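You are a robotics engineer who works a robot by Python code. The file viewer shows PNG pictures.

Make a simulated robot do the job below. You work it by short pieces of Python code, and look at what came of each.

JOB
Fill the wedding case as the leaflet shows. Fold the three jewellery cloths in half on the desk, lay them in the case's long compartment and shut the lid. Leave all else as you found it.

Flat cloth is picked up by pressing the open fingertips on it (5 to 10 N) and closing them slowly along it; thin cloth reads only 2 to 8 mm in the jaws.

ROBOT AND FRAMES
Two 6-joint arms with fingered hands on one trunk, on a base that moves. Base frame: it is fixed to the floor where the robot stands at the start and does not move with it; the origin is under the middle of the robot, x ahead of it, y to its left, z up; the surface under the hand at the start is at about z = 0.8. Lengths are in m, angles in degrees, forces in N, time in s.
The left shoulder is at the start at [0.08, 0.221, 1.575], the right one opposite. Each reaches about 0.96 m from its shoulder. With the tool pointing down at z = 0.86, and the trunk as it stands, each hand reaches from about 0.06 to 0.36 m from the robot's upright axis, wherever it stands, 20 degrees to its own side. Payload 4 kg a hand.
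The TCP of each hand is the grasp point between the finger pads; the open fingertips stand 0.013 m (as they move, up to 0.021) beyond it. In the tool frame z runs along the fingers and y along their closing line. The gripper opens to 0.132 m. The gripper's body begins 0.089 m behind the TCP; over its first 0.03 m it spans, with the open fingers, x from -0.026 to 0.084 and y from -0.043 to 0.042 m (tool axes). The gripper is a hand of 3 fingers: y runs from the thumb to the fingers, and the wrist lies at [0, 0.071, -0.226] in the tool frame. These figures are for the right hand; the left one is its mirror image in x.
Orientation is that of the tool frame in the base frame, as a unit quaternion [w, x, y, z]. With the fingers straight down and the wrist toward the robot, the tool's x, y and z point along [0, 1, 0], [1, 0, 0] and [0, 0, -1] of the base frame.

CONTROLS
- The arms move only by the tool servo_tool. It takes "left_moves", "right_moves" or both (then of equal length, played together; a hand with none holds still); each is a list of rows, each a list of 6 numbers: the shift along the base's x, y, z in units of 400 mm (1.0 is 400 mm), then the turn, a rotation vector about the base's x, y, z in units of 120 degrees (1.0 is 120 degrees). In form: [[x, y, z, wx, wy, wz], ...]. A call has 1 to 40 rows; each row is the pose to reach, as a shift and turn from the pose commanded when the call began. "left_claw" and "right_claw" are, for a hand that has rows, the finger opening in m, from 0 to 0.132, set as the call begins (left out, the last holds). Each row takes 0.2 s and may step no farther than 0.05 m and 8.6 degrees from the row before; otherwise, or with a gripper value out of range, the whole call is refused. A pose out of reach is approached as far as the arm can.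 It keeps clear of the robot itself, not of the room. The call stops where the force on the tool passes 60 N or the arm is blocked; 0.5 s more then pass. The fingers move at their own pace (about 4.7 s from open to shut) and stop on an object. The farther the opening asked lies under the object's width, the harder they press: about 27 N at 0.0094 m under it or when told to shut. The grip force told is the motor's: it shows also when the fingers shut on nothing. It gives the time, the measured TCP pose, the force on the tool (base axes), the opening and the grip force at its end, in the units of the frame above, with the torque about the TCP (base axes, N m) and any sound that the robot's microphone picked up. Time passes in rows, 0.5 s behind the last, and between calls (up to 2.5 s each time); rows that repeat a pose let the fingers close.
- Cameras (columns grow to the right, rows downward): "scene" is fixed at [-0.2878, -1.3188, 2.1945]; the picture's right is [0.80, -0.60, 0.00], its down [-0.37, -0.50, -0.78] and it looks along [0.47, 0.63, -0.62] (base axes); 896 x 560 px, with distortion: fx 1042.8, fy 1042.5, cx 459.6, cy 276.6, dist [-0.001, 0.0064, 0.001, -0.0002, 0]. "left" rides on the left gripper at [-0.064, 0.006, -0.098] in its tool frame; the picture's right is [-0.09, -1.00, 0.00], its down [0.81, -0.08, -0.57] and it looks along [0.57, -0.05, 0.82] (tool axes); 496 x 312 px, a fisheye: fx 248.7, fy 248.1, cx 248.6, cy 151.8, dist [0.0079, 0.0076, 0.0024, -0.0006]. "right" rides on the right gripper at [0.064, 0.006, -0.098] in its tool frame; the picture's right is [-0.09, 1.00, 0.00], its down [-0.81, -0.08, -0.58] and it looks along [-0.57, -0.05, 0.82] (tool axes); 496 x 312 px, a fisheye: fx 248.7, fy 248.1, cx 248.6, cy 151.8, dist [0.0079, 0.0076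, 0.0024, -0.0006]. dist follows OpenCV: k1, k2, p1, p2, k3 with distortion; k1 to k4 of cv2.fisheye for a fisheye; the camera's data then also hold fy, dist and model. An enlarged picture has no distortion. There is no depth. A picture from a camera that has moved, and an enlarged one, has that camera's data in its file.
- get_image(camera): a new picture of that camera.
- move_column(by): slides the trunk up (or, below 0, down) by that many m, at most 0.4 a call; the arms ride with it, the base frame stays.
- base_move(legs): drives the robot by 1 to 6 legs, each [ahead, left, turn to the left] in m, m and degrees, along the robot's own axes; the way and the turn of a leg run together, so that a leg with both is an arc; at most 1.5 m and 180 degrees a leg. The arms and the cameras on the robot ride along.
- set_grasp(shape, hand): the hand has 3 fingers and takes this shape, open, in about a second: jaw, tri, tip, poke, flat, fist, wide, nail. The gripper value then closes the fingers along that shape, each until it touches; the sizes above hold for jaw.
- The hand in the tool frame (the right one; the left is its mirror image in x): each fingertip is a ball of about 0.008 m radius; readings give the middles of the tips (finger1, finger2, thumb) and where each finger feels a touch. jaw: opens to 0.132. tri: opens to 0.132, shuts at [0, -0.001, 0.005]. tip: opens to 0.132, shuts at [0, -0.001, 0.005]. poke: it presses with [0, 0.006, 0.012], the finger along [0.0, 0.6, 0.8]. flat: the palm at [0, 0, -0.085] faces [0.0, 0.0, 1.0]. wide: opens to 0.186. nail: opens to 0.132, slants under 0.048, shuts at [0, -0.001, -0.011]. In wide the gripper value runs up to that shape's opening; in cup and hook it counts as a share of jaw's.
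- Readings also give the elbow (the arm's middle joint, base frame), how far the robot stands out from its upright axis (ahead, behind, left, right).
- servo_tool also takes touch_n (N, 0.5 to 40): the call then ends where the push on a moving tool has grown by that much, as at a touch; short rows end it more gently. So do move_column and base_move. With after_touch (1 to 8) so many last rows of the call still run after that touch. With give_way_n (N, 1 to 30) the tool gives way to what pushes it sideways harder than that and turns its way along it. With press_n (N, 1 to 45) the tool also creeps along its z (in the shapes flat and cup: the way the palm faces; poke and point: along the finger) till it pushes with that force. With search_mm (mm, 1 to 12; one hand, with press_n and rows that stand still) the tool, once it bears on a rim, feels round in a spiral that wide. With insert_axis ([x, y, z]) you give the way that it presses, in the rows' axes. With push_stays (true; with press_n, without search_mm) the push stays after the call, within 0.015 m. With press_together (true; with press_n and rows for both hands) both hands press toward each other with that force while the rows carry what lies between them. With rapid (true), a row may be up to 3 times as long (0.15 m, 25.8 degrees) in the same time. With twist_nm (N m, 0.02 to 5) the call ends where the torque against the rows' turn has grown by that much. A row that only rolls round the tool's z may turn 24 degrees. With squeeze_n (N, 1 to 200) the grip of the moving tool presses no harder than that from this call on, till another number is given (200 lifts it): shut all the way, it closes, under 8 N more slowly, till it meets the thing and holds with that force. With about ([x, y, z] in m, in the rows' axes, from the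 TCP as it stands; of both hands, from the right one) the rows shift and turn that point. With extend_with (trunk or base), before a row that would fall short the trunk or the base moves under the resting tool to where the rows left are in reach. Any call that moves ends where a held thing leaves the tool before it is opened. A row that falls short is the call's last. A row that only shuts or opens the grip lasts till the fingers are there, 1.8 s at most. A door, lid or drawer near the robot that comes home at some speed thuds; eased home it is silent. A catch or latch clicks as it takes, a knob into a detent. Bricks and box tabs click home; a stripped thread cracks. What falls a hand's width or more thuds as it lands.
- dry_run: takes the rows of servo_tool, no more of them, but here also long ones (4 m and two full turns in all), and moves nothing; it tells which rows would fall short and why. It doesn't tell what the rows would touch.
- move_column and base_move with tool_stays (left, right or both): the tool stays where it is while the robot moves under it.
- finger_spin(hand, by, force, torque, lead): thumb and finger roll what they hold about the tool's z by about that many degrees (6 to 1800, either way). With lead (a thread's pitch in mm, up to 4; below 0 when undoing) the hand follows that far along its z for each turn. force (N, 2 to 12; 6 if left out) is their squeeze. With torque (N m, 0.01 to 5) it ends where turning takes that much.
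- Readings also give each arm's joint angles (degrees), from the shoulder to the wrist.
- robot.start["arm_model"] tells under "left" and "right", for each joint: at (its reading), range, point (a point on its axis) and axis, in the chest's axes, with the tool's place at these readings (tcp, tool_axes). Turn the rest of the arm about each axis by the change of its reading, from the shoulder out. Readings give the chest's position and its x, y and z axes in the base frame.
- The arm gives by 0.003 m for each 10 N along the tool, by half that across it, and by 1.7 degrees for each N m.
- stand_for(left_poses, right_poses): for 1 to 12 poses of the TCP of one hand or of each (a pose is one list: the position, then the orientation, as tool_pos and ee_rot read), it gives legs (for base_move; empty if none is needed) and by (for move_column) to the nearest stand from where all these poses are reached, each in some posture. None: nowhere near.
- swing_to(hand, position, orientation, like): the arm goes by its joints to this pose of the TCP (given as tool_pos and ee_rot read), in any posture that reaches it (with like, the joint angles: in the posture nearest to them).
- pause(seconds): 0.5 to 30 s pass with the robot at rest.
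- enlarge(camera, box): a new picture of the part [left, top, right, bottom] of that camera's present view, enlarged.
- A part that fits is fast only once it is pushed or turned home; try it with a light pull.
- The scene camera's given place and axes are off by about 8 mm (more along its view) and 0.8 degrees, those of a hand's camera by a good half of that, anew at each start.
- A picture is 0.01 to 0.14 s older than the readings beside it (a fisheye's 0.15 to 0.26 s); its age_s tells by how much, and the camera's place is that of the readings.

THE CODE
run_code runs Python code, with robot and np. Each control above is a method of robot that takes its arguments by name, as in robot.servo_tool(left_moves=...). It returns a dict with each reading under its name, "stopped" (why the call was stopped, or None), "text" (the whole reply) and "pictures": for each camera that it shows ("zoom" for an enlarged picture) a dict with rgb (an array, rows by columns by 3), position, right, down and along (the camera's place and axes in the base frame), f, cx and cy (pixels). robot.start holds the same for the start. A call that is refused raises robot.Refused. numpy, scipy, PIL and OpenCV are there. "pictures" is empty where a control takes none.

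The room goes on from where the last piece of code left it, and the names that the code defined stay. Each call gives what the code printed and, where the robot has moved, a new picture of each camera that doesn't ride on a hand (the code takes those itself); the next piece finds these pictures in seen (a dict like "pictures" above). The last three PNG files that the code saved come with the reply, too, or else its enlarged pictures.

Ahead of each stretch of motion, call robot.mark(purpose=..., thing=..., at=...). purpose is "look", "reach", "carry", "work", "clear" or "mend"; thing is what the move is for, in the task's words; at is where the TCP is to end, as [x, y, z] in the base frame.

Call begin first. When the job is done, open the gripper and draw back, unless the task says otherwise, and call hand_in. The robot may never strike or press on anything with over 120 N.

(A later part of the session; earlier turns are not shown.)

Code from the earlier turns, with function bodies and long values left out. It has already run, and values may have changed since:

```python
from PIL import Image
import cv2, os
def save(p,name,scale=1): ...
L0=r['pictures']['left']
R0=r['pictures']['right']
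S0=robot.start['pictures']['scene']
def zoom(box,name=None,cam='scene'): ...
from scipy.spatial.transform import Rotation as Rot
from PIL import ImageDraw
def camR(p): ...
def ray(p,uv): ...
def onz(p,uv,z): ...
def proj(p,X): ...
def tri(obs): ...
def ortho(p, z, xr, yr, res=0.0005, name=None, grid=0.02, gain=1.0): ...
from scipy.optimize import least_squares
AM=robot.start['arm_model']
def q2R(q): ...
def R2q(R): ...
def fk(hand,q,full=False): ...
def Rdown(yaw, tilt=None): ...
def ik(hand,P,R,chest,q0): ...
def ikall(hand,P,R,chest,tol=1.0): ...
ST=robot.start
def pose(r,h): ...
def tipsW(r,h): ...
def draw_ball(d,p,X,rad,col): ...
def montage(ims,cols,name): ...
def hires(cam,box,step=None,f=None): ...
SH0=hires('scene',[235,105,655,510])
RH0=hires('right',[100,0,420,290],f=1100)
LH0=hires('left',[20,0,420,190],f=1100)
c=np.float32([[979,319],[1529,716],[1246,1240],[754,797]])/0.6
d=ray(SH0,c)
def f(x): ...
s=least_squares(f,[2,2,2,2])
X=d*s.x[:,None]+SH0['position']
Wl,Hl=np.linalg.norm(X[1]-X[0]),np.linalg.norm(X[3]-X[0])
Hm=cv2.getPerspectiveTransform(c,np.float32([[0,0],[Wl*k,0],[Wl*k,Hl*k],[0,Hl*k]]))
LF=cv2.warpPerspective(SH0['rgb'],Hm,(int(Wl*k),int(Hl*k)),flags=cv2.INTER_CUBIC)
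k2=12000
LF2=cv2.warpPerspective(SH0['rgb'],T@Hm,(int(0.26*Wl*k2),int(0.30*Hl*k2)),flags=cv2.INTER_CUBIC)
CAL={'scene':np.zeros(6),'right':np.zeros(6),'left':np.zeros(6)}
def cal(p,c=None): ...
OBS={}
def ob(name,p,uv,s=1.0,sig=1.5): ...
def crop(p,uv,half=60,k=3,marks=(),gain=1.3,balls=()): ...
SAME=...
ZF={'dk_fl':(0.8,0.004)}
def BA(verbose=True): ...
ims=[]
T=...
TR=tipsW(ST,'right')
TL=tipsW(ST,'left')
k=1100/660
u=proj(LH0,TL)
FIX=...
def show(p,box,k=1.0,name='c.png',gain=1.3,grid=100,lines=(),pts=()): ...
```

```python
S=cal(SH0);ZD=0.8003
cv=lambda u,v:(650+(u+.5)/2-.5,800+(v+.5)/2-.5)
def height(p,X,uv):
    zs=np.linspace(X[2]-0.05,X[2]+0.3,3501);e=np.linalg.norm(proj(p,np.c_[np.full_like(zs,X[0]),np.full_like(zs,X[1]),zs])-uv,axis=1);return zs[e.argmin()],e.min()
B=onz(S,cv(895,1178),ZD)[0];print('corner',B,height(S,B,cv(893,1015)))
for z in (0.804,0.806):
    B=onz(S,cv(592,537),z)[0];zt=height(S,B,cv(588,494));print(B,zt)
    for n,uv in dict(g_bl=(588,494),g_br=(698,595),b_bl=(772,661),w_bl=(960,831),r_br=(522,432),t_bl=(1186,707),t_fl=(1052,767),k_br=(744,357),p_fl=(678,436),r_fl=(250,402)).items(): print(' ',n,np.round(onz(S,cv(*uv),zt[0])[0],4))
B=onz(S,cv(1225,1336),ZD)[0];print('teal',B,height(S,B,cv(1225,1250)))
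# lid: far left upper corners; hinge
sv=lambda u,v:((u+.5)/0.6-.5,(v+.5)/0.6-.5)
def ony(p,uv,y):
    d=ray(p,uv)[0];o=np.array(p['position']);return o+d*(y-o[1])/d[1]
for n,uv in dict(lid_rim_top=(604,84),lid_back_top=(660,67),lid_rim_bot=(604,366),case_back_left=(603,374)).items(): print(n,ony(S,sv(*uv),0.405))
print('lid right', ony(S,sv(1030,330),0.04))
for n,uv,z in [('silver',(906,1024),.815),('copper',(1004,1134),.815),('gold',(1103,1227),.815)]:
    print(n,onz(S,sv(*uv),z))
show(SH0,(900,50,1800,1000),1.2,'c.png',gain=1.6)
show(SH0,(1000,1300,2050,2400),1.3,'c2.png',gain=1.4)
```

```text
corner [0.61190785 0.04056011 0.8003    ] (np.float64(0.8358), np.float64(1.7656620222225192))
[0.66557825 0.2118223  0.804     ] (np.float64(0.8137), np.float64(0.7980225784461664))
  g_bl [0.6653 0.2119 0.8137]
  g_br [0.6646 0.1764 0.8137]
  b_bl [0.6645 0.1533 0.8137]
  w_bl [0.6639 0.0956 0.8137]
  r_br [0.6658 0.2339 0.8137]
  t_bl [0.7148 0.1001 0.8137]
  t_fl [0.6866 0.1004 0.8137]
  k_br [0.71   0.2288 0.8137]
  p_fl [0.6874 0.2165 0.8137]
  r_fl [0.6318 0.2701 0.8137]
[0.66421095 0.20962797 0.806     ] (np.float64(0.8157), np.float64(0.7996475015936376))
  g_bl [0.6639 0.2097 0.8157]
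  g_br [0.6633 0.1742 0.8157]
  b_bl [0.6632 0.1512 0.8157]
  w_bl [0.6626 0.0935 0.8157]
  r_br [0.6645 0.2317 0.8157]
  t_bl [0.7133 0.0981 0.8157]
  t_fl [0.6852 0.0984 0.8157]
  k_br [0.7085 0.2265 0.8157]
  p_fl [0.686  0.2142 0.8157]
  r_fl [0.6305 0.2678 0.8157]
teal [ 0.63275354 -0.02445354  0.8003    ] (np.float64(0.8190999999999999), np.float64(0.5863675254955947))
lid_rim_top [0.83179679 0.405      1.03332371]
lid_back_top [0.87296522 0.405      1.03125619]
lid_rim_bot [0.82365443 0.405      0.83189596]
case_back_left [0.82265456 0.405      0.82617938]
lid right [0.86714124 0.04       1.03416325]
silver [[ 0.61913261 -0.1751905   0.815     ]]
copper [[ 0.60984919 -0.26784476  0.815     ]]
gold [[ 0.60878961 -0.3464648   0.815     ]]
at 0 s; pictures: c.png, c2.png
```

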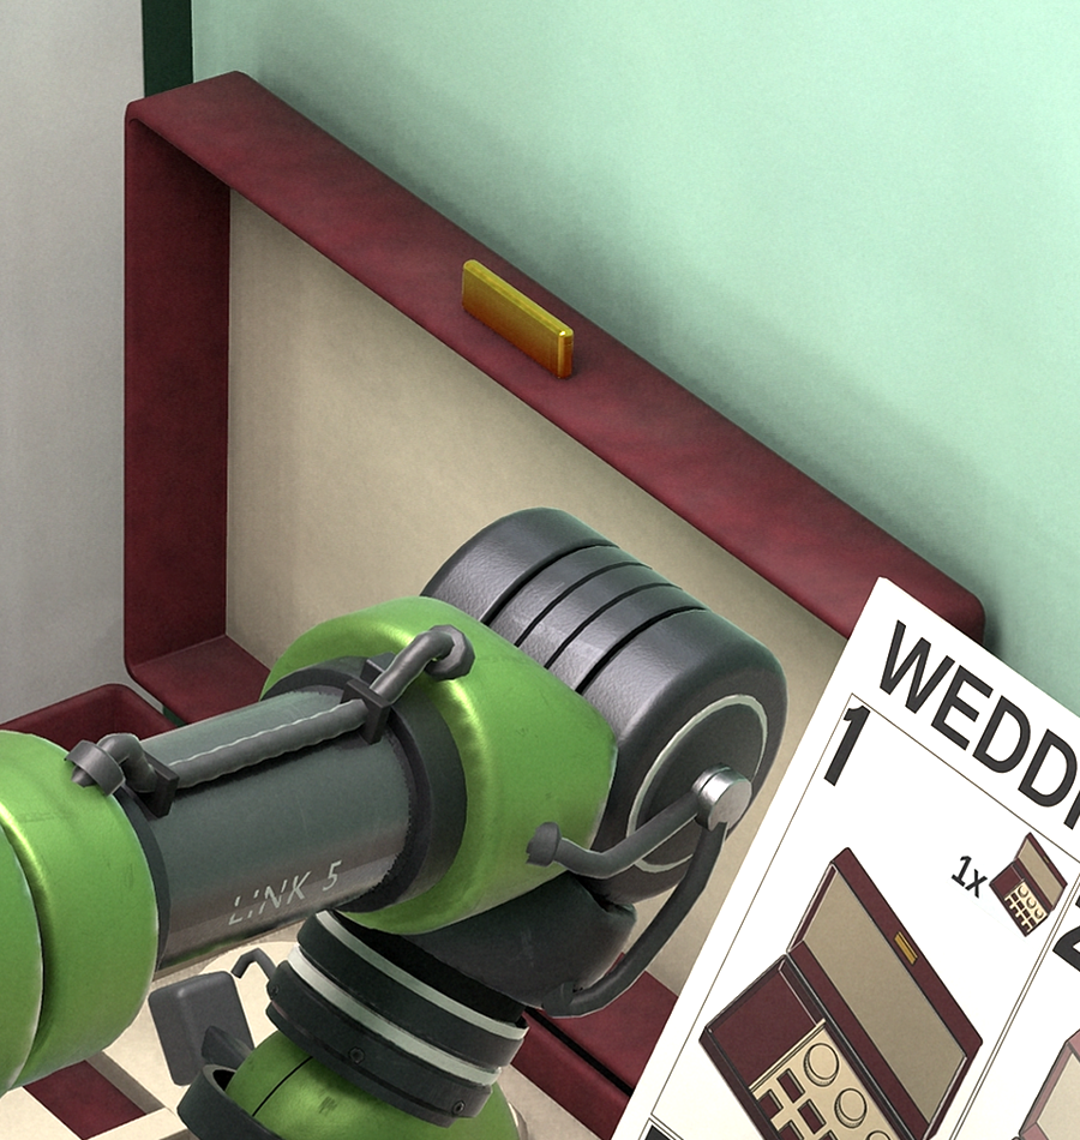

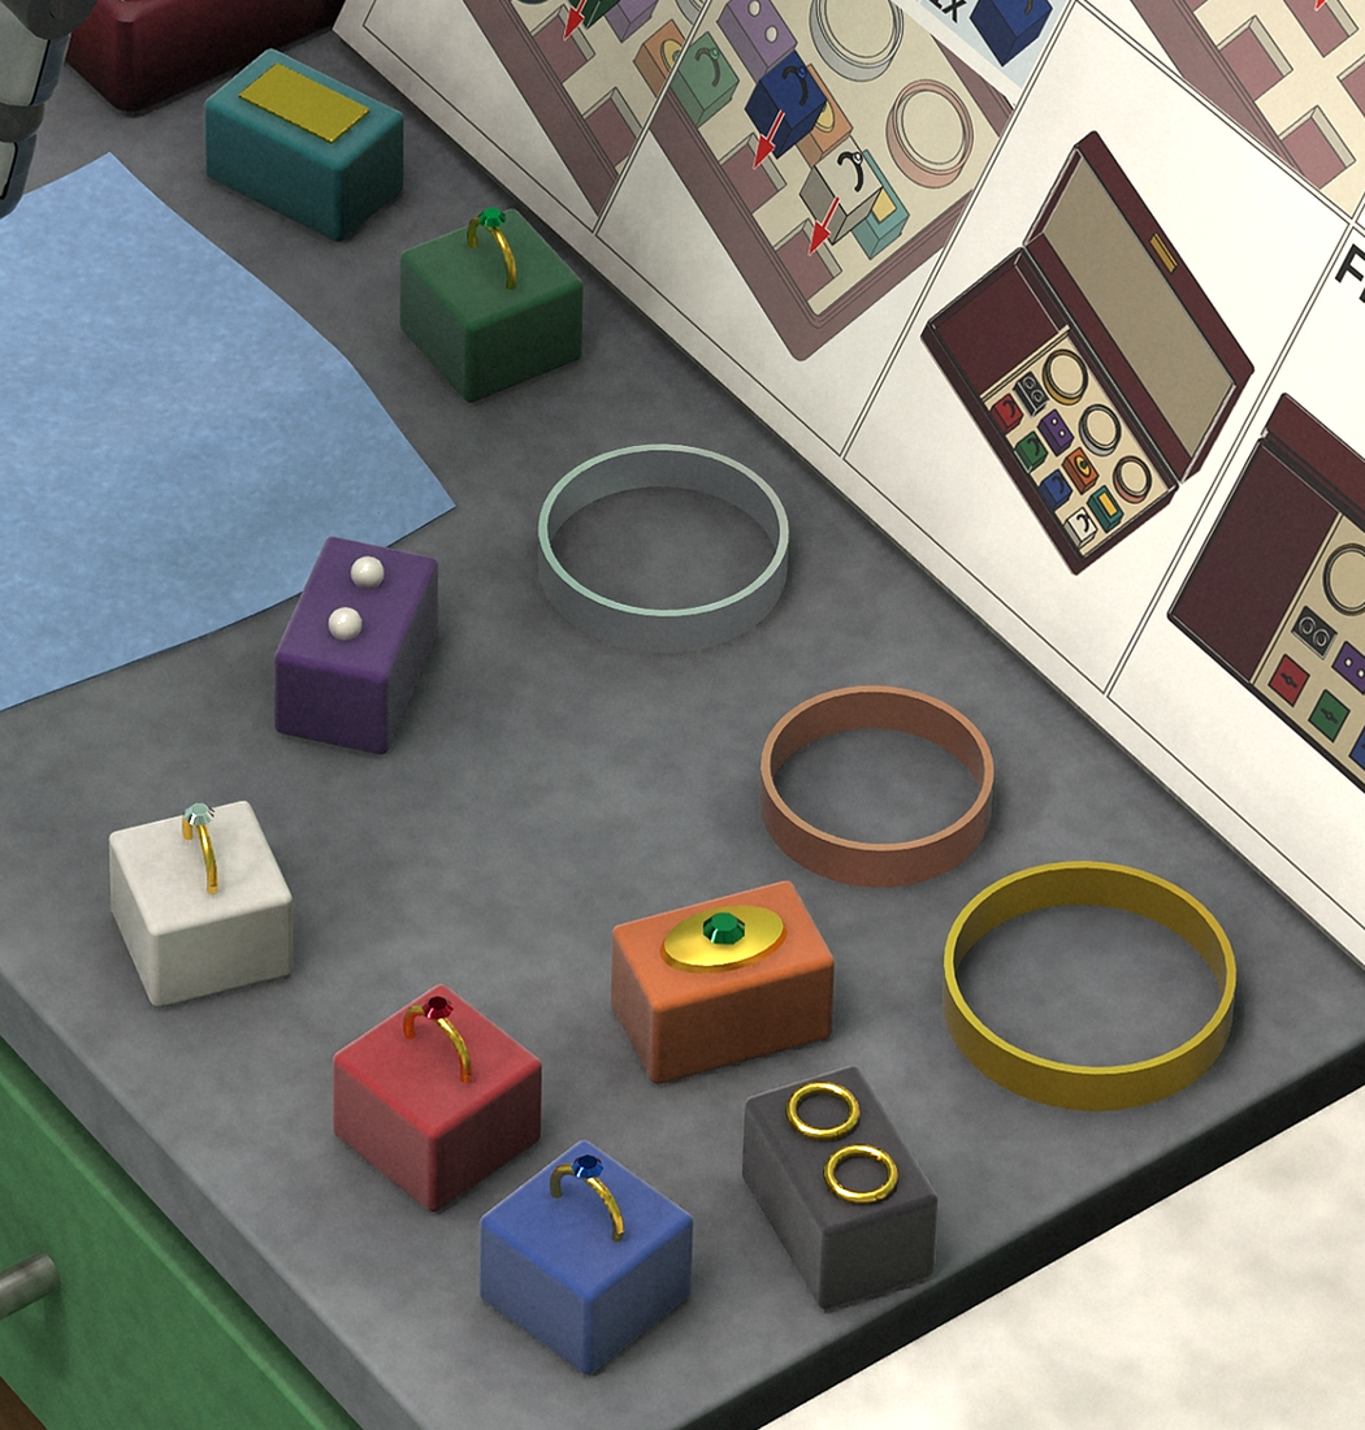

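```python
L0['cam']='left';R0['cam']='right';S0['cam']='scene'
for h in (0.15,0.2,0.25,0.3,0.35):
    print(h,np.round(onz(cal(L0),[(460,0),(440,20),(370,1)],h)[:,:2],3).tolist(),np.round(onz(cal(LH0),np.array([(1412,180),(1480,258),(1700,285)])/.6,h)[:,:2],3).tolist(),np.round(onz(cal(S0),[(255,558),(215,542),(168,557)],h)[:,:2],3).tolist())
c2=lambda u,v:(1000+(u+.5)/1.3-.5,1300+(v+.5)/1.3-.5)
tops=dict(teal=[(272,46),(405,116),(337,171),(204,99)],green=[(513,207),(585,279),(470,322),(398,249)],purple=[(330,536),(440,555),(385,675),(274,654)],
 white=[(246,799),(294,899),(154,932),(107,831)],red=[(442,982),(544,1062),(436,1137),(332,1055)],blue=[(582,1137),(695,1213),(590,1298),(479,1219)],
 orange=[(791,880),(835,965),(654,1012),(610,925)],black=[(856,1065),(939,1196),(824,1229),(742,1096)])
bot=dict(teal=(338,242),green=(470,404),purple=(384,755),white=(158,1008),red=(436,1213),blue=(590,1377),orange=(657,1084),black=(825,1309))
OBJ={}
for n,c in tops.items():
    B=onz(S,c2(*bot[n]),ZD)[0];zt,e=height(S,B,c2(*c[2]))
    X=onz(S,[c2(*u) for u in c],0.8253)[:,:2];a=((X[1]-X[0])+(X[2]-X[3]))/2;b=((X[2]-X[1])+(X[3]-X[0]))/2
    ya=np.degrees(np.arctan2(a[1],a[0]))%180;yb=np.degrees(np.arctan2(b[1],b[0]))%180
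    print(n,'top z %.4f'%zt,np.round(X.mean(0),4),'%.1f @ %.1f ; %.1f @ %.1f'%(np.linalg.norm(a)*1000,ya,np.linalg.norm(b)*1000,yb))
    OBJ[n]=dict(c=X.mean(0),a=(np.linalg.norm(a),ya),b=(np.linalg.norm(b),yb))
def circfit(X):
    A=np.c_[2*X[:,0],2*X[:,1],np.ones(len(X))];s=np.linalg.lstsq(A,(X[:,:2]**2).sum(1),rcond=None)[0];return s[:2],np.sqrt(s[2]+s[0]**2+s[1]**2)
for n,c,b in [('silver',[(538,529),(663,444),(790,531),(665,616)],(665,653)),('copper',[(761,768),(877,685),(994,770),(878,853)],(879,888)),('gold',[(944,968),(1088,862),(1237,972),(1092,1078)],(1093,1112))]:
    B=onz(S,c2(*b),ZD)[0];zt,e=height(S,B,c2(*c[3]));cc,r=circfit(onz(S,[c2(*u) for u in c],0.8125));print(n,zt,cc,r*2);OBJ[n]=dict(c=cc,r=r)
```

```text
0.15 [[-0.327, 0.102], [-0.244, 0.218], [0.085, 0.242]] [[0.164, 0.173], [0.071, 0.224], [-0.168, 0.225]] [[0.256, 0.201], [0.201, 0.299], [0.093, 0.326]]
0.2 [[-0.279, 0.114], [-0.2, 0.224], [0.11, 0.246]] [[0.184, 0.181], [0.096, 0.229], [-0.128, 0.23]] [[0.243, 0.163], [0.189, 0.26], [0.083, 0.286]]
0.25 [[-0.23, 0.126], [-0.156, 0.229], [0.134, 0.249]] [[0.204, 0.189], [0.122, 0.234], [-0.089, 0.235]] [[0.229, 0.126], [0.177, 0.22], [0.074, 0.246]]
0.3 [[-0.181, 0.138], [-0.112, 0.234], [0.159, 0.253]] [[0.224, 0.197], [0.147, 0.239], [-0.049, 0.24]] [[0.216, 0.089], [0.165, 0.181], [0.065, 0.206]]
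0.35 [[-0.132, 0.15], [-0.068, 0.24], [0.184, 0.257]] [[0.244, 0.205], [0.173, 0.244], [-0.01, 0.244]] [[0.203, 0.052], [0.154, 0.141], [0.056, 0.166]]
teal top z 0.8241 [ 0.6335 -0.0079] 43.7 @ 104.5 ; 26.8 @ 14.6
green top z 0.8275 [ 0.6361 -0.0835] 32.1 @ 86.8 ; 32.5 @ 172.4
purple top z 0.8265 [ 0.5389 -0.161 ] 26.9 @ 128.9 ; 42.0 @ 35.9
white top z 0.8251 [ 0.4605 -0.2082] 33.6 @ 73.6 ; 33.0 @ 161.4
red top z 0.8250 [ 0.4687 -0.2882] 33.3 @ 96.8 ; 32.7 @ 5.9
blue top z 0.8259 [ 0.4671 -0.3445] 32.8 @ 100.7 ; 33.1 @ 9.7
orange top z 0.8237 [ 0.5404 -0.2987] 28.0 @ 72.7 ; 43.4 @ 162.4
black top z 0.8262 [ 0.524  -0.3615] 42.1 @ 76.9 ; 27.1 @ 163.5
silver 0.8126 [ 0.62090258 -0.17311486] 0.06005648608303482
copper 0.8118 [ 0.61166166 -0.26628471] 0.05439777047723564
gold 0.8114 [ 0.61052071 -0.34457205] 0.06650429082919543
at 0 s; pictures: none, as the robot has not moved
```

```python
def rotm(a,deg): return Rot.from_rotvec(np.array(a)/np.linalg.norm(a)*np.radians(deg)).as_matrix()
KIN={}
for h in ('right','left'):
    m=AM[h];P=np.array(m['point']);A=np.array(m['axis']);W=P[5]
    KIN[h]=dict(P=P,A=A,W=W,Wt=np.array(m['tool_axes'])@(W-np.array(m['tcp'])),R0=np.array(m['tool_axes']).T,at=np.array(m['at']),rg=np.array(m['range']))
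    print(h,KIN[h]['Wt'])
def wrap(a): return (a+180)%360-180
def aik(h,P,R,chest):
    K=KIN[h];at=K['at'];A=K['A'];Sh=K['P'][1];E=K['P'][3];W0=K['W']
    W=np.array(P)+R@K['Wt']-np.array(chest)
    v=W-Sh;v0=W0-Sh;az=np.degrees(np.arctan2(v[1],v[0])-np.arctan2(v0[1],v0[0]));d1=az*np.sign(A[0][2])
    l1=np.linalg.norm(E-Sh);l2=np.linalg.norm(W0-E);D=np.linalg.norm(v)
    ang=lambda D:np.degrees(np.arccos(np.clip((D*D-l1*l1-l2*l2)/(2*l1*l2),-1,1)))
    d4=ang(D)-ang(np.linalg.norm(v0));over=D-(l1+l2)
    W1=E+rotm(A[3],d4)@(W0-E);v1=W1-Sh
    d2=np.degrees(np.arctan2(v[2],np.hypot(v[0],v[1]))-np.arctan2(v1[2],np.hypot(v1[0],v1[1])))
    Ra=rotm(A[0],d1)@rotm(A[1],d2)@rotm(A[3],d4);Rw=Ra.T@R@K['R0'].T
    # wrist: Rw = R(a5,d5) R(a6,d6) R(a7,d7)
    a5,a6,a7=[a/np.linalg.norm(a) for a in A[4:]];t=Rw@a7
    cur=np.degrees(np.arctan2(np.cross(a5,a7)@a6,a5@a7));tg=np.degrees(np.arccos(np.clip(a5@t,-1,1)))
    d6=np.sign(cur)*tg-cur;u=rotm(a6,d6)@a7;up=u-a5*(a5@u);tp=t-a5*(a5@t);d5=np.degrees(np.arctan2(np.cross(up,tp)@a5,up@tp))
    R7=(rotm(a5,d5)@rotm(a6,d6)).T@Rw;d7=np.degrees(Rot.from_matrix(R7).as_rotvec()@a7)
    q=at+np.array([d1,d2,0,d4,d5,d6,d7]);q[4]=wrap(q[4]);q[6]=wrap(q[6])
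    marg=min(np.minimum(q-K['rg'][:,0],K['rg'][:,1]-q)[[0,1,4,5,6]].min(),(q[3]-22) if over<0 else -20-over*1000,147-q[3])
    return q,marg
print(aik('right',[0.66,0.07,0.84],Rdown(90),[0.04,0.15,1.45]),aik('left',[0.5031,0.3698,0.9068],Rdown(0),[0.0048,0.0012,1.5745]))
PK={n:np.r_[OBJ[n]['c'],0.815] for n in OBJ}
PL=dict(gold=(.7696,.2427),silver=(.7696,.162),copper=(.7696,.0873),black=(.7024,.252),purple=(.7024,.194),orange=(.7024,.136),teal=(.7024,.078),red=(.6475,.252),green=(.6475,.194),blue=(.6475,.136),white=(.6475,.078))
YW=dict(gold=(110,147),silver=(110,135),copper=(110,130),purple=(128,180),black=(-15,180),teal=(194.5,180),orange=(73,180),green=(85,90),red=(96,90),white=(72,90),blue=(100,90))
def margins(ch):
    out={}
    for n,(a,b) in YW.items():
        for k,P,y in (('pk',PK[n],a),('pl',np.r_[PL[n],0.83],b)):
            ms=[]
            for dz in (0,0.06):
                q,m=aik('right',P+[0,0,dz],Rdown(y),ch)
                if y>90 and q[6]>0: m=min(m,-(180-q[6])-8)
                ms.append(m)
            out[n+k]=min(ms)
    return out
res=[]
for bx in (0.08,0.12):
  for by in np.arange(-0.05,0.31,0.05):
    for cz in (1.30,1.36,1.42,1.48):
        o=margins([bx+0.005,by,cz]);bad={k:round(v) for k,v in o.items() if v<1};res.append((len(bad),bx,round(by,2),cz,bad))
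for r_ in sorted(res,key=lambda r:r[0])[:16]: print(r_)
```

```text
right [ 1.4490000e-05  7.0679890e-02 -2.2562886e-01]
left [ 3.4570000e-05  7.0729460e-02 -2.2555222e-01]
(array([-21.32412285,  37.46791524,   0.        ,  39.89614391,
       -36.84457256, -93.61063936, -65.70591709]), np.float64(17.89614390733749)) (array([  16.79427043,   24.82938751,    0.        ,   51.11471636,
        -11.78163237, -114.43779061,  -17.93812272]), np.float64(0.5622093935712087))
(3, 0.12, np.float64(0.2), 1.48, {'goldpl': -29, 'blackpk': -7, 'tealpk': -29})
(3, 0.12, np.float64(0.25), 1.48, {'blackpk': -1, 'tealpk': -39, 'tealpl': 0})
(3, 0.12, np.float64(0.3), 1.48, {'blackpk': -45, 'tealpk': -48, 'tealpl': -8})
(4, 0.08, np.float64(0.2), 1.42, {'goldpl': -25, 'blackpk': -15, 'tealpk': -26, 'greenpl': 1})
(4, 0.08, np.float64(0.25), 1.42, {'blackpk': -9, 'tealpk': -34, 'tealpl': -2, 'redpl': 1})
(4, 0.08, np.float64(0.3), 1.42, {'blackpk': -34, 'tealpk': -42, 'tealpl': -8, 'orangepl': 0})
(5, 0.08, np.float64(0.25), 1.48, {'goldpl': -39, 'silverpl': -25, 'blackpk': -38, 'tealpk': -38, 'tealpl': -1})
(5, 0.08, np.float64(0.3), 1.48, {'goldpl': -23, 'blackpk': -67, 'tealpk': -46, 'tealpl': -8, 'orangepl': 1})
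(5, 0.12, np.float64(0.15), 1.48, {'goldpl': -51, 'silverpl': -28, 'blackpk': -11, 'tealpk': -18, 'redpl': -31})
(6, 0.08, np.float64(0.15), 1.42, {'goldpl': -48, 'silverpl': -25, 'blackpk': -19, 'tealpk': -18, 'redpl': -24, 'bluepl': 1})
(6, 0.08, np.float64(0.2), 1.36, {'blackpk': -24, 'tealpk': -24, 'greenpl': -7, 'redpl': -6, 'whitepl': -3, 'bluepl': -5})
(6, 0.08, np.float64(0.2), 1.48, {'goldpl': -57, 'silverpl': -39, 'copperpl': -24, 'blackpk': -4, 'tealpk': -29, 'redpl': -31})
(6, 0.12, np.float64(0.2), 1.36, {'blackpk': -25, 'tealpk': -24, 'greenpl': -11, 'redpl': -11, 'whitepl': -6, 'bluepl': -9})
(6, 0.12, np.float64(0.2), 1.42, {'blackpk': -17, 'tealpk': -26, 'greenpl': -3, 'redpl': -3, 'whitepl': 1, 'bluepl': -2})
(6, 0.12, np.float64(0.25), 1.42, {'blackpk': -12, 'tealpk': -35, 'tealpl': -1, 'greenpl': -2, 'redpl': -3, 'bluepl': 0})
(6, 0.12, np.float64(0.3), 1.42, {'blackpk': -5, 'tealpk': -43, 'tealpl': -8, 'orangepl': 0, 'greenpl': 0, 'redpl': -2})
at 0 s; pictures: none, as the robot has not moved
```

```python
z=zoom([130,330,450,560],'c.png');z['cam']='scene';ZZ=z
print(onz(cal(S0),[(285,511),(291,515),(301,511)],0.0))
print('handle',[ony(S,sv(*uv),y) for uv,y in [((462,1280),-0.13),((560,1392),-0.25)]])
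res=[]
YW['teal']=(14.5,180)
for bx in (0.10,0.12):
  for by in (0.2,0.22,0.24):
    for cz in (1.44,1.46,1.48,1.50,1.52):
        o=margins([bx+0.005,by,cz]);bad={k:round(v) for k,v in o.items() if v<3};print(bx,by,cz,bad)
```

```text
[[0.43065842 0.39827793 0.        ]
 [0.43677308 0.37711253 0.        ]
 [0.46463071 0.37295977 0.        ]]
handle [array([ 0.37093786, -0.13      ,  0.74290798]), array([ 0.35265749, -0.25      ,  0.78091334])]
0.1 0.2 1.44 {'goldpl': -21, 'blackpk': -13, 'tealpk': -19, 'greenpl': 1, 'redpl': 2, 'bluepl': 2}
0.1 0.2 1.46 {'goldpl': -32, 'blackpk': -9, 'tealpk': -16}
0.1 0.2 1.48 {'goldpl': -43, 'silverpl': -24, 'blackpk': -6, 'tealpk': -12, 'redpl': -2}
0.1 0.2 1.5 {'goldpl': -54, 'silverpl': -36, 'copperpl': -20, 'blackpk': -2, 'tealpk': -8, 'redpl': -30}
0.1 0.2 1.52 {'goldpl': -66, 'silverpl': -48, 'copperpl': -33, 'blackpk': -26, 'tealpk': -4, 'greenpl': -1, 'redpl': -43}
0.1 0.22 1.44 {'blackpk': -11, 'tealpk': -19, 'greenpl': 2, 'redpl': 1}
0.1 0.22 1.46 {'goldpl': -24, 'blackpk': -7, 'tealpk': -15}
0.1 0.22 1.48 {'goldpl': -35, 'silverpl': -1, 'blackpk': -4, 'tealpk': -12}
0.1 0.22 1.5 {'goldpl': -47, 'silverpl': -30, 'copperpl': 2, 'blackpk': -23, 'tealpk': -8, 'redpl': -21}
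0.1 0.22 1.52 {'goldpl': -59, 'silverpl': -42, 'copperpl': -29, 'blackpk': -36, 'tealpk': -4, 'redpl': -34}
0.1 0.24 1.44 {'blackpk': -9, 'tealpk': -18, 'tealpl': 0, 'greenpl': 2, 'redpl': 1}
0.1 0.24 1.46 {'goldpl': 2, 'blackpk': -5, 'tealpk': -15, 'tealpl': 1}
0.1 0.24 1.48 {'goldpl': -27, 'blackpk': -21, 'tealpk': -11, 'tealpl': 1}
0.1 0.24 1.5 {'goldpl': -39, 'silverpl': -24, 'blackpk': -33, 'tealpk': -8, 'tealpl': 2}
0.1 0.24 1.52 {'goldpl': -51, 'silverpl': -37, 'copperpl': -25, 'blackpk': -46, 'tealpk': -4, 'tealpl': 2, 'redpl': -25}
0.12 0.2 1.44 {'blackpk': -14, 'tealpk': -21, 'greenpl': -1, 'redpl': -1, 'bluepl': 1}
0.12 0.2 1.46 {'goldpl': 0, 'blackpk': -11, 'tealpk': -17, 'greenpl': 2, 'redpl': 2}
0.12 0.2 1.48 {'goldpl': -29, 'blackpk': -7, 'tealpk': -14}
0.12 0.2 1.5 {'goldpl': -41, 'silverpl': -22, 'blackpk': -4, 'tealpk': -10, 'redpl': -1}
0.12 0.2 1.52 {'goldpl': -53, 'silverpl': -34, 'copperpl': -2, 'blackpk': 0, 'tealpk': -7, 'redpl': -30}
0.12 0.22 1.44 {'blackpk': -12, 'tealpk': -20, 'greenpl': 0, 'redpl': -1, 'bluepl': 1}
0.12 0.22 1.46 {'blackpk': -9, 'tealpk': -17, 'greenpl': 2, 'redpl': 2}
0.12 0.22 1.48 {'goldpl': -21, 'blackpk': -5, 'tealpk': -14}
0.12 0.22 1.5 {'goldpl': -33, 'blackpk': -1, 'tealpk': -10}
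0.12 0.22 1.52 {'goldpl': -45, 'silverpl': -28, 'blackpk': -25, 'tealpk': -6, 'redpl': -21}
0.12 0.24 1.44 {'blackpk': -10, 'tealpk': -20, 'tealpl': 1, 'greenpl': 0, 'redpl': -1, 'bluepl': 2}
0.12 0.24 1.46 {'blackpk': -6, 'tealpk': -17, 'tealpl': 1, 'greenpl': 3, 'redpl': 2}
0.12 0.24 1.48 {'blackpk': -3, 'tealpk': -13, 'tealpl': 1}
0.12 0.24 1.5 {'goldpl': -25, 'blackpk': -22, 'tealpk': -10, 'tealpl': 2}
0.12 0.24 1.52 {'goldpl': -37, 'silverpl': -22, 'blackpk': -35, 'tealpk': -6, 'tealpl': 2}
at 0 s; pictures: c.png
```

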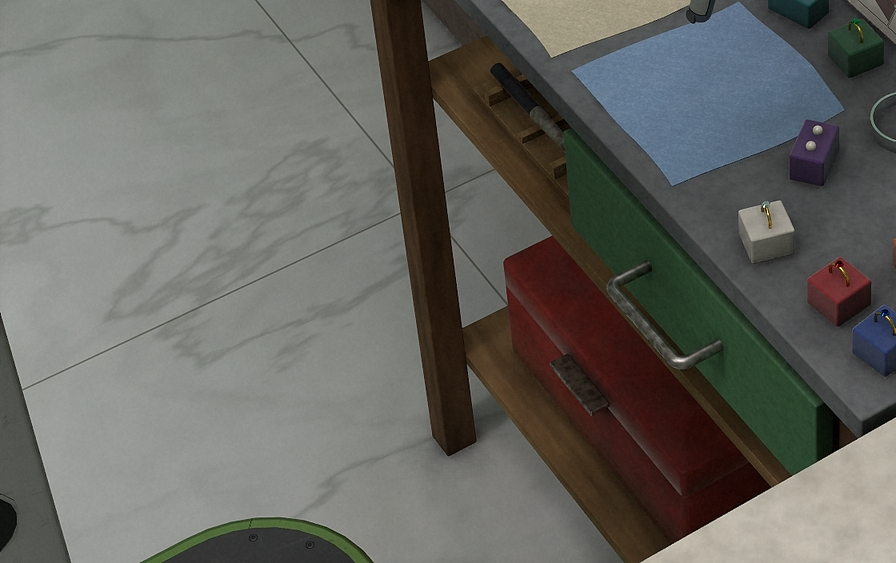

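```python
def brief(r,hs=('right',)):
    print('t',r['time'],'stopped',r['stopped'],'chest',r['chest position'],'base',r['robot x, y, heading'])
    for h in hs:
        P,R=pose(r,h);yaw=np.degrees(np.arctan2(R[1,1],R[0,1]))
        print(h,np.round(P,4),'yaw %.1f'%yaw,'z',np.round(R[:,2],3),'F',r[h+'_contact_force'],'T',r[h+'_torque'],'open',r[h+'_opening'],'grip',r[h+'_grasp_force']);print('  tips',r[h+'_fingertips'],'q',r[h+'_joint angles'])
    extra=[l for l in r['text'].split('\n') if not any(l.startswith(k) for k in ('time','left_','right_','trunk travel','robot x','stands out','chest'))]
    if extra: print(' | '.join(extra))
robot.mark(purpose='reach',thing='copper bangle',at=[0.612,-0.266,0.82])
r=robot.base_move(legs=[[0.112,0.22,0]]);print(r['text']);LAST=r
RH1=hires('right',[90,0,410,240],f=1100);RH1['tool']=pose(r,'right');save(RH1,'rh.png',0.8)
```

```text
time: 2.7
left_tool_pos: [0.6171, 0.5914, 0.9076]
left_ee_rot: [-0.001, 0.707, 0.707, -0.001]
left_contact_force: [0.5, -0.1, -0.3]
left_torque: [0.01, 0.09, 0.0]
left_opening: 0.1318
left_grasp_force: 0.1
left_shape: jaw
left_fingertips: [[-0.0124, 0.0735, 0.005], [0.0117, 0.0741, 0.0052], [0.0003, -0.0744, 0.0042]]
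left_joint angles: [16.8, 24.0, 0.0, 53.2, -11.8, -115.4, -18.2]
left_elbow: [0.374, 0.497, 1.248]
right_tool_pos: [0.6728, 0.1294, 0.9388]
right_ee_rot: [-0.002, 0.706, 0.708, -0.001]
right_contact_force: [0.2, 0.1, 0.0]
right_torque: [-0.01, 0.05, 0.0]
right_opening: 0.1318
right_grasp_force: 0.1
right_shape: jaw
right_fingertips: [[0.0124, 0.0741, 0.0051], [-0.0122, 0.0735, 0.0049], [0.0003, -0.0746, 0.0042]]
right_joint angles: [-13.2, 33.1, 0.0, 43.7, 9.3, -115.7, 14.1]
right_elbow: [0.425, 0.055, 1.281]
trunk travel left (down, up): [-0.827, 0.013]
robot x, y, heading: [0.1138, 0.2209, -0.0]
stands out: [0.69, 0.29, 0.42, 0.31]
chest position: [0.1191, 0.2223, 1.5745]
chest axes: [[1.0, 0.0006, -0.0026], [-0.0006, 1.0, -0.0001], [0.0026, 0.0001, 1.0]]
at 3 s; pictures: scene, rh.png
```

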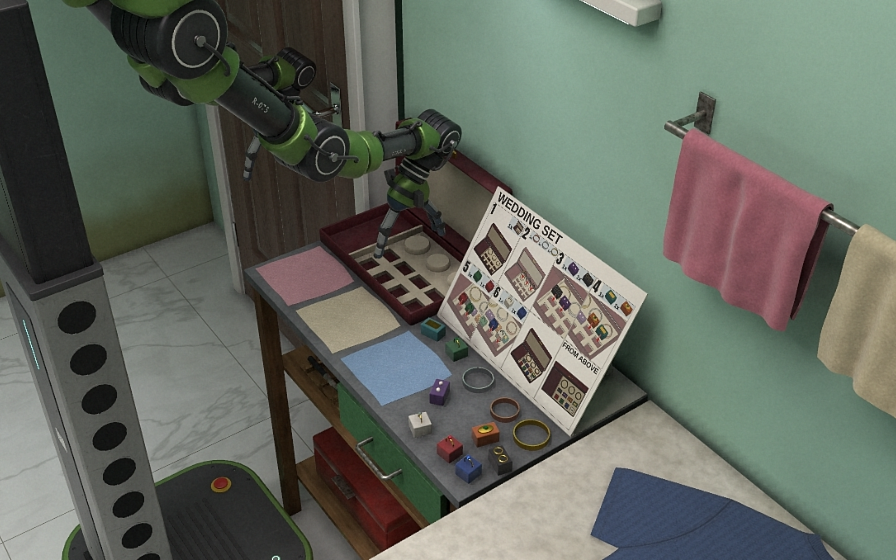

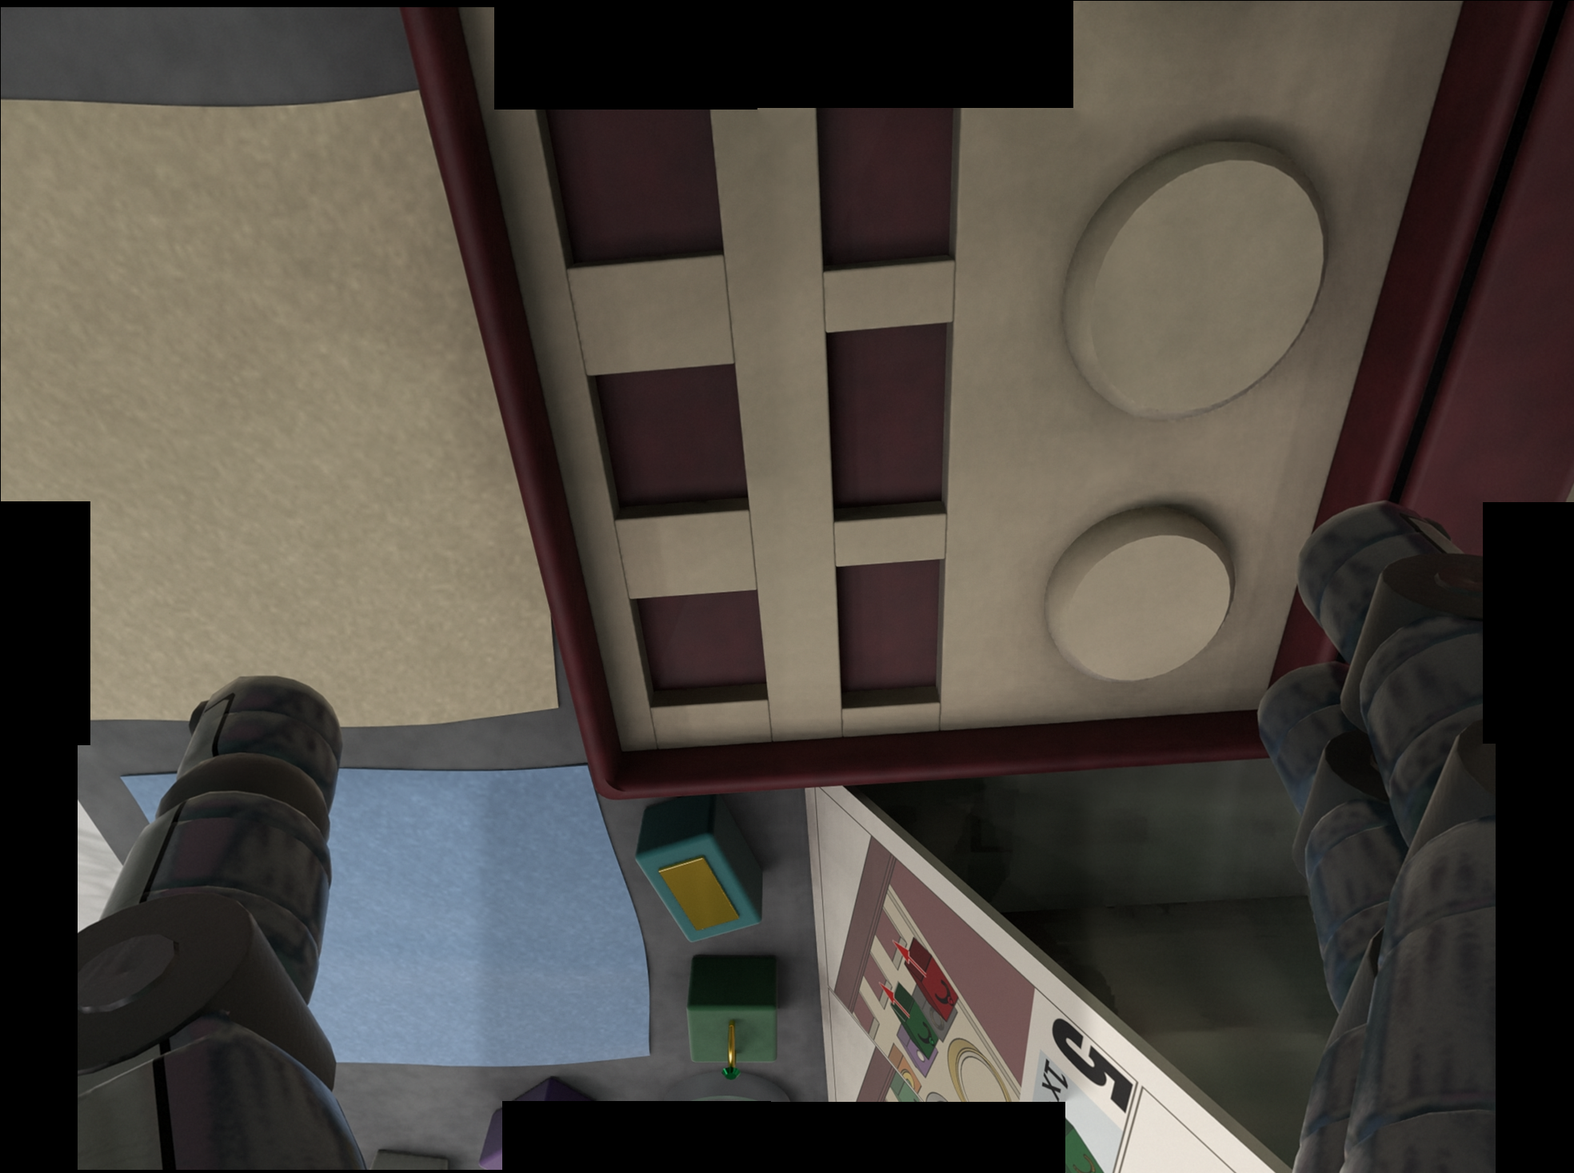

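```python
SH1=hires('scene',[240,115,520,335]);print(SH1['rgb'].shape,SH1['f'])
uv=proj(cal(SH1),[[0.61,0.41,0.83],[0.61,0.04,0.8],[0.82,0.41,0.83],[0.82,0.04,0.83]]);print(uv)
show(SH1,(480,480,1480,1380),1.7,'c.png',gain=1.4,pts=tipsW(r,'right'))
RH1b=hires('right',[150,0,350,40],f=1100);save(RH1b,'c2.png');RH1b['tool']=RH1['tool']
```

```text
(1462, 1754, 3) 6397.9
[[ 485.37609106  763.78487352]
 [1062.42984809 1354.880743  ]
 [ 960.77899223  574.07234565]
 [1559.66425674 1052.7864856 ]]
at 3 s; pictures: c.png, c2.png
```

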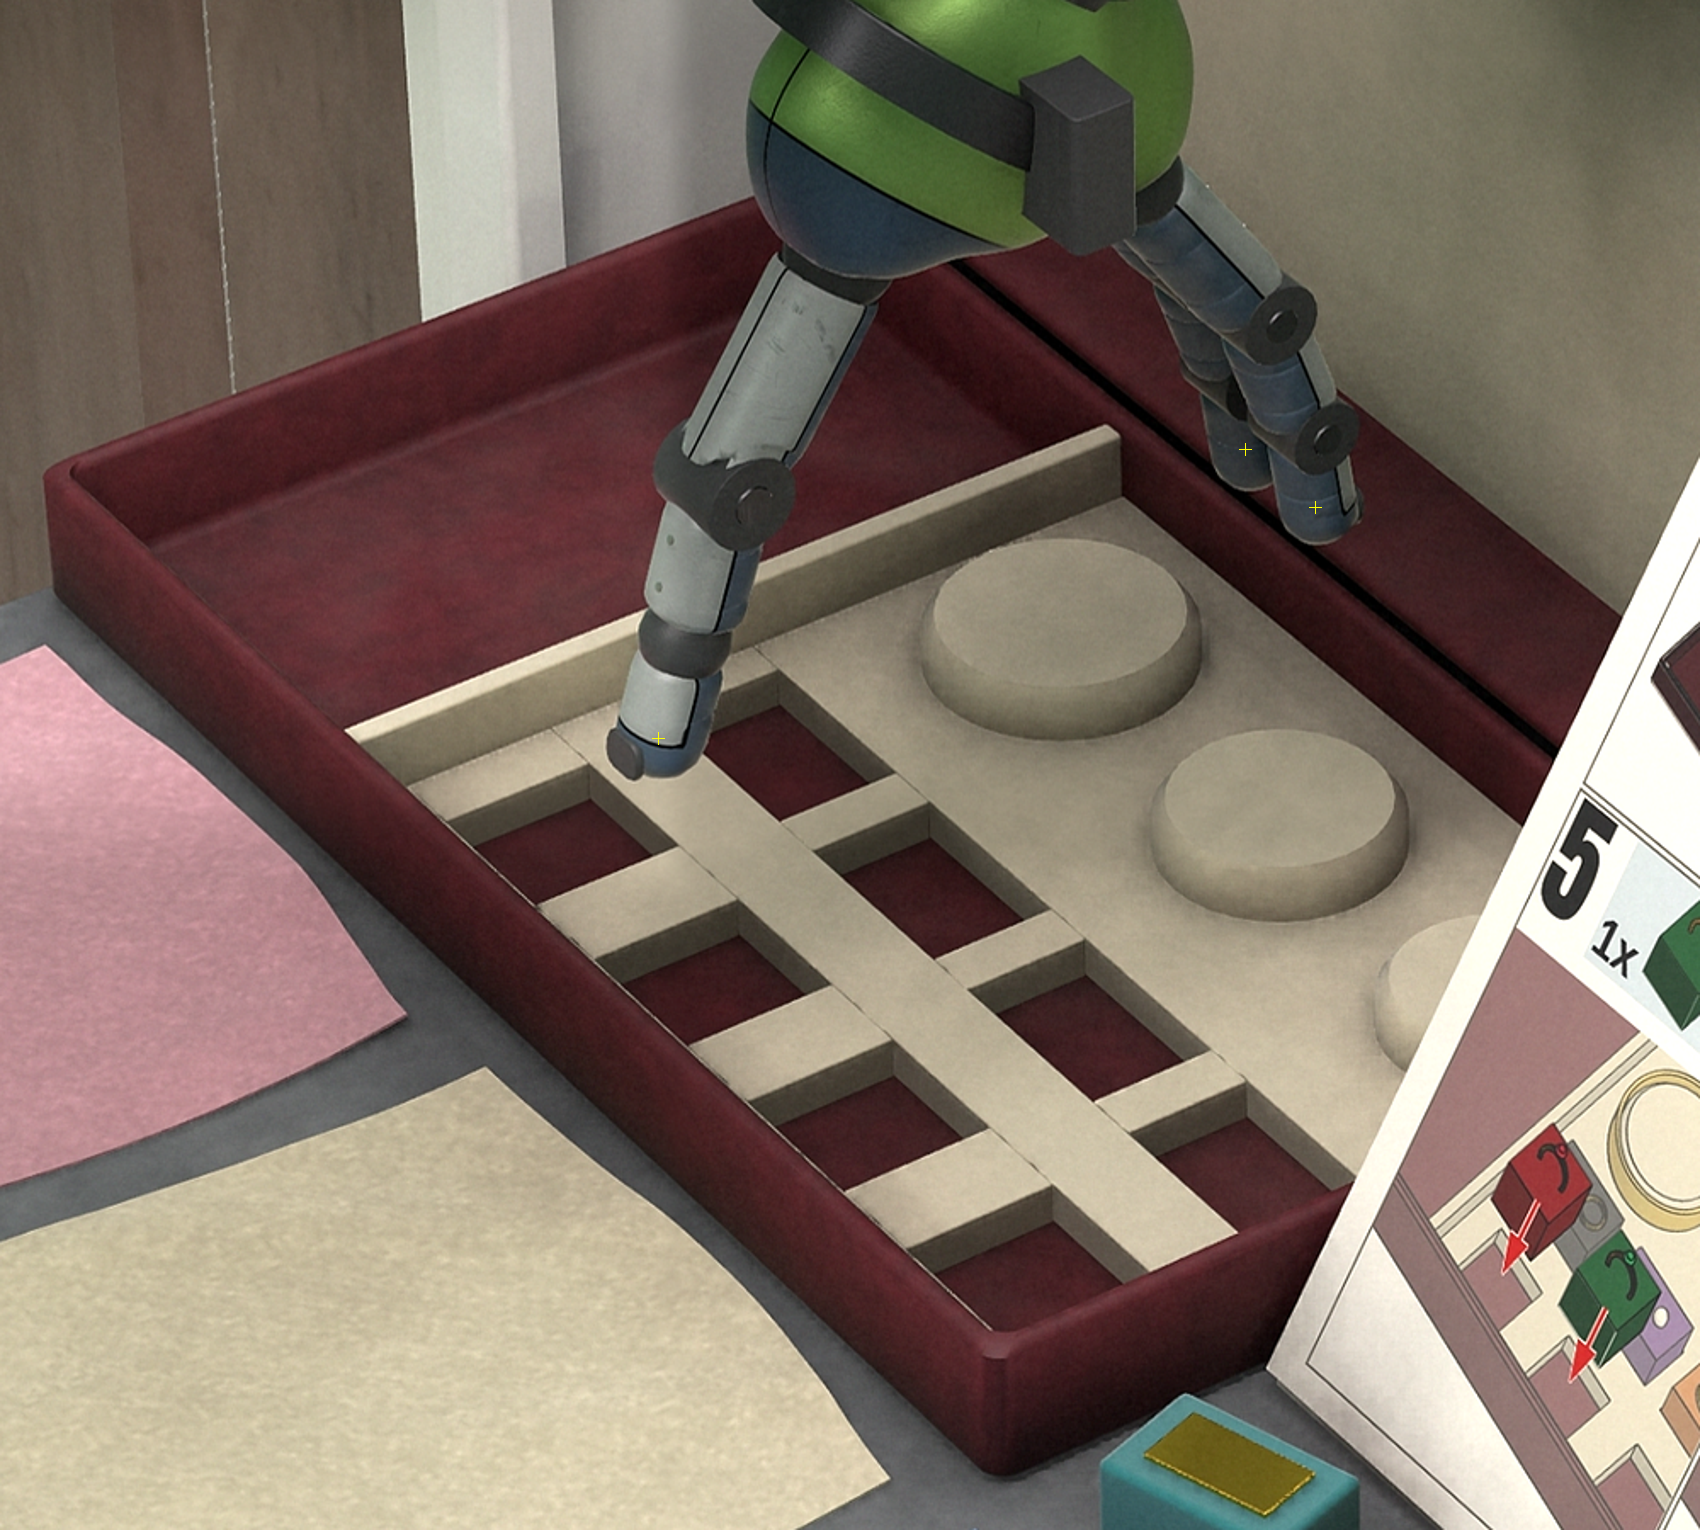

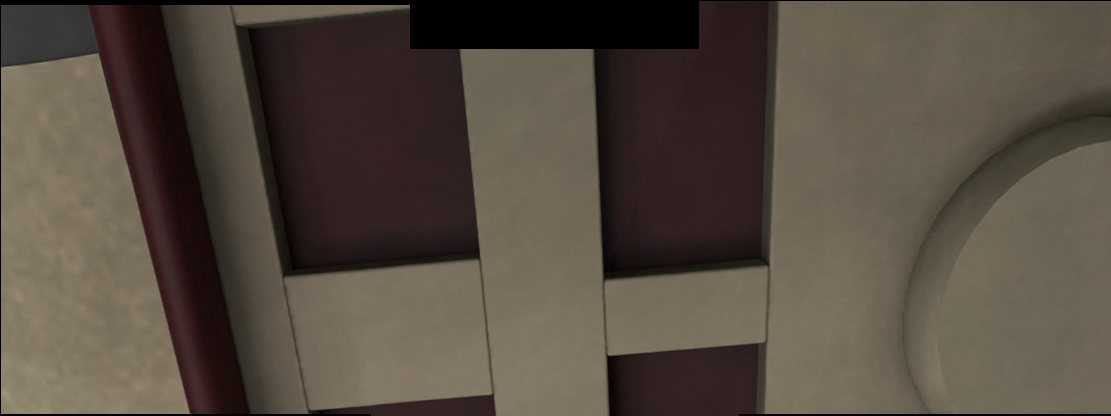

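```python
def obc(name,p,uv,org,k,sig=1.5): OBS.setdefault(name,[]).append((p,(np.array(uv,float)+0.5)/k-0.5+np.array(org),sig))
sc=dict(g_bl=(738,899),g_br=(832,985),b_bl=(892,1041),b_br=(990,1129),w_bl=(1052,1186),p_bl=(929,801),p_br=(1054,909),p_fr=(938,960),p_fl=(815,851),
 o_bl=(1083,939),o_br=(1213,1051),o_fr=(1096,1104),o_fl=(969,990),t_bl=(1245,1080),t_fl=(1128,1132),r_bl=(587,764),r_br=(679,846),k_bl=(777,670),k_br=(897,773),k_fr=(781,822),bg_br=(890,1478))
for n,uv in sc.items(): obc(n,SH1,uv,(480,480),1.7,1.0)
rc=dict(g_br=(724,256),g_fr=(568,269),b_bl=(735,364),b_fl=(587,376),b_br=(750,511),b_fr=(616,520),w_bl=(757,590),w_fl=(631,599),w_br=(768,699),w_fr=(651,707),p_fr=(824,273),p_br=(955,261),
 o_fl=(826,333),o_bl=(953,322),o_fr=(834,522),o_br=(946,514),t_fl=(837,567),t_bl=(945,559),t_fr=(842,709),t_br=(940,703),bg_br=(559,708),bl_br=(650,1055),st_g=(731,1072),teal_fr=(701,931),teal_br=(740,919))
for n,uv in rc.items(): ob(n,RH1,uv,0.8,1.5)
SAME.append([a+'_'+b for a in 'rgbwkpot' for b in ('bl','br','fl','fr')]);SAME[0].append('bg_br')
T=tipsW(r,'right');u=proj(cal(SH1),T)
FIX+=[(SH1,u[2]+[2,0],T[2],3),(SH1,u[0]+[0,0],T[0],3),(SH1,u[1]+[0,2],T[1],3)]
PT=BA()
```

```text
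scene [-1.2 -4.5 11.8] [ 0.35  0.16 -0.12] sd [2.8 3.9 4.1] [0.11 0.08 0.09]
right [-2.9  0.4 -0. ] [-0.14  0.15  0.34] sd [0.8 0.7 0.5] [0.15 0.19 0.12]
left [5.3 0.6 4. ] [-0.13  0.14  0.5 ] sd [1.  0.8 0.8] [0.28 0.3  0.3 ]
bl_fr [ 0.4373 -0.1168  0.8025] [[-0.9, 0.4], [0.7, -0.1]]
bl_br [ 0.5921 -0.1265  0.8024] [[0.5, -3.0], [-2.0, 0.5], [0.8, 0.1]]
pearl1 [ 0.5449 -0.1554  0.8293] [[-0.6, 0.3], [0.5, 0.1]]
pearl2 [ 0.5309 -0.1664  0.8292] [[-0.0, -0.2], [-0.0, 0.1]]
st_g [ 0.6342 -0.0844  0.8424] [[-2.0, 0.7], [-0.2, 0.4], [1.2, -0.2]]
st_w [ 0.4604 -0.2077  0.8423] [[0.9, -0.7], [-0.8, 0.2]]
st_r [ 0.4681 -0.2871  0.8423] [[-0.2, -0.4], [0.0, 0.6]]
st_b [ 0.4666 -0.3434  0.8424] [[-0.3, 0.5], [0.5, -0.5]]
st_o [ 0.5403 -0.2971  0.8306] [[-0.2, 0.1], [0.2, 0.1]]
hoop1 [ 0.5258 -0.3516  0.828 ] [[-1.4, 0.6], [1.7, 0.6]]
hoop2 [ 0.5211 -0.3707  0.828 ] [[-0.6, 0.3], [0.7, 0.2]]
teal_fr [ 0.6295 -0.0246  0.8285] [[8.0, -2.6], [0.4, 0.4], [-3.2, -0.9]]
teal_br [ 0.6442 -0.0204  0.8286] [[0.2, 1.1], [0.2, -0.1], [-0.1, -0.1]]
leaf_c [ 0.6679 -0.3806  0.8108] [[1.2, -5.7], [-3.3, 2.1]]
leaf_m [ 0.6707 -0.2782  0.8111] [[-0.6, 1.9], [1.1, -0.6]]
leaf_m2 [ 0.6718 -0.1776  0.8112] [[-0.8, 3.9], [1.3, -0.7]]
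pk_fl [0.4481 0.3976 0.8025] [[0.4, -0.2], [0.2, 0.1]]
dk_fl [0.4265 0.4121 0.7986] [[1.3, 0.5], [0.5, 0.7]]
g_br [0.6628 0.1724 0.8171] [[0.6, 0.4], [-0.4, -0.5]]
b_bl [0.6625 0.1502 0.8169] [[0.7, -0.1], [-0.7, -0.3]]
b_br [0.6621 0.1148 0.817 ] [[0.5, 0.0], [-0.6, -0.4]]
w_bl [0.6617 0.0927 0.8169] [[0.1, -0.1], [-0.2, -0.0]]
p_br [0.7135 0.1667 0.817 ] [[-0.9, 0.3], [0.9, 0.3]]
p_fr [0.6847 0.167  0.8169] [[-1.0, 0.1], [0.9, 0.4]]
o_bl [0.7131 0.1546 0.817 ] [[0.8, 0.0], [-0.8, -0.5]]
o_br [0.7126 0.109  0.8168] [[-0.8, -0.1], [0.8, 0.7]]
o_fr [0.6838 0.1095 0.8168] [[-1.1, -0.5], [0.9, 1.1]]
o_fl [0.6843 0.1548 0.817 ] [[-0.3, 0.1], [0.3, 0.1]]
t_bl [0.7124 0.097  0.817 ] [[0.2, 0.2], [-0.1, -0.3]]
t_fl [0.6837 0.0974 0.817 ] [[0.2, 0.2], [-0.1, -0.3]]
bg_br [0.5943 0.0519 0.8026] [[0.5, 0.2], [-0.6, -0.7]]
fix scene [1.3 0.8]
fix scene [ 3.6 -2.7]
fix scene [-3.  -0.6]
fix right [ -5.2 -12.8]
fix right [-10.6   1.2]
fix right [0.5 5.6]
fix left [  0.9 -10.6]
fix left [ 1.4 -0.6]
fix left [-3.4  8.4]
fix scene [-1.8  0. ]
fix scene [ 0.8 -0.7]
fix scene [ 0.9 -2.6]
at 3 s; pictures: none, as the robot has not moved
```

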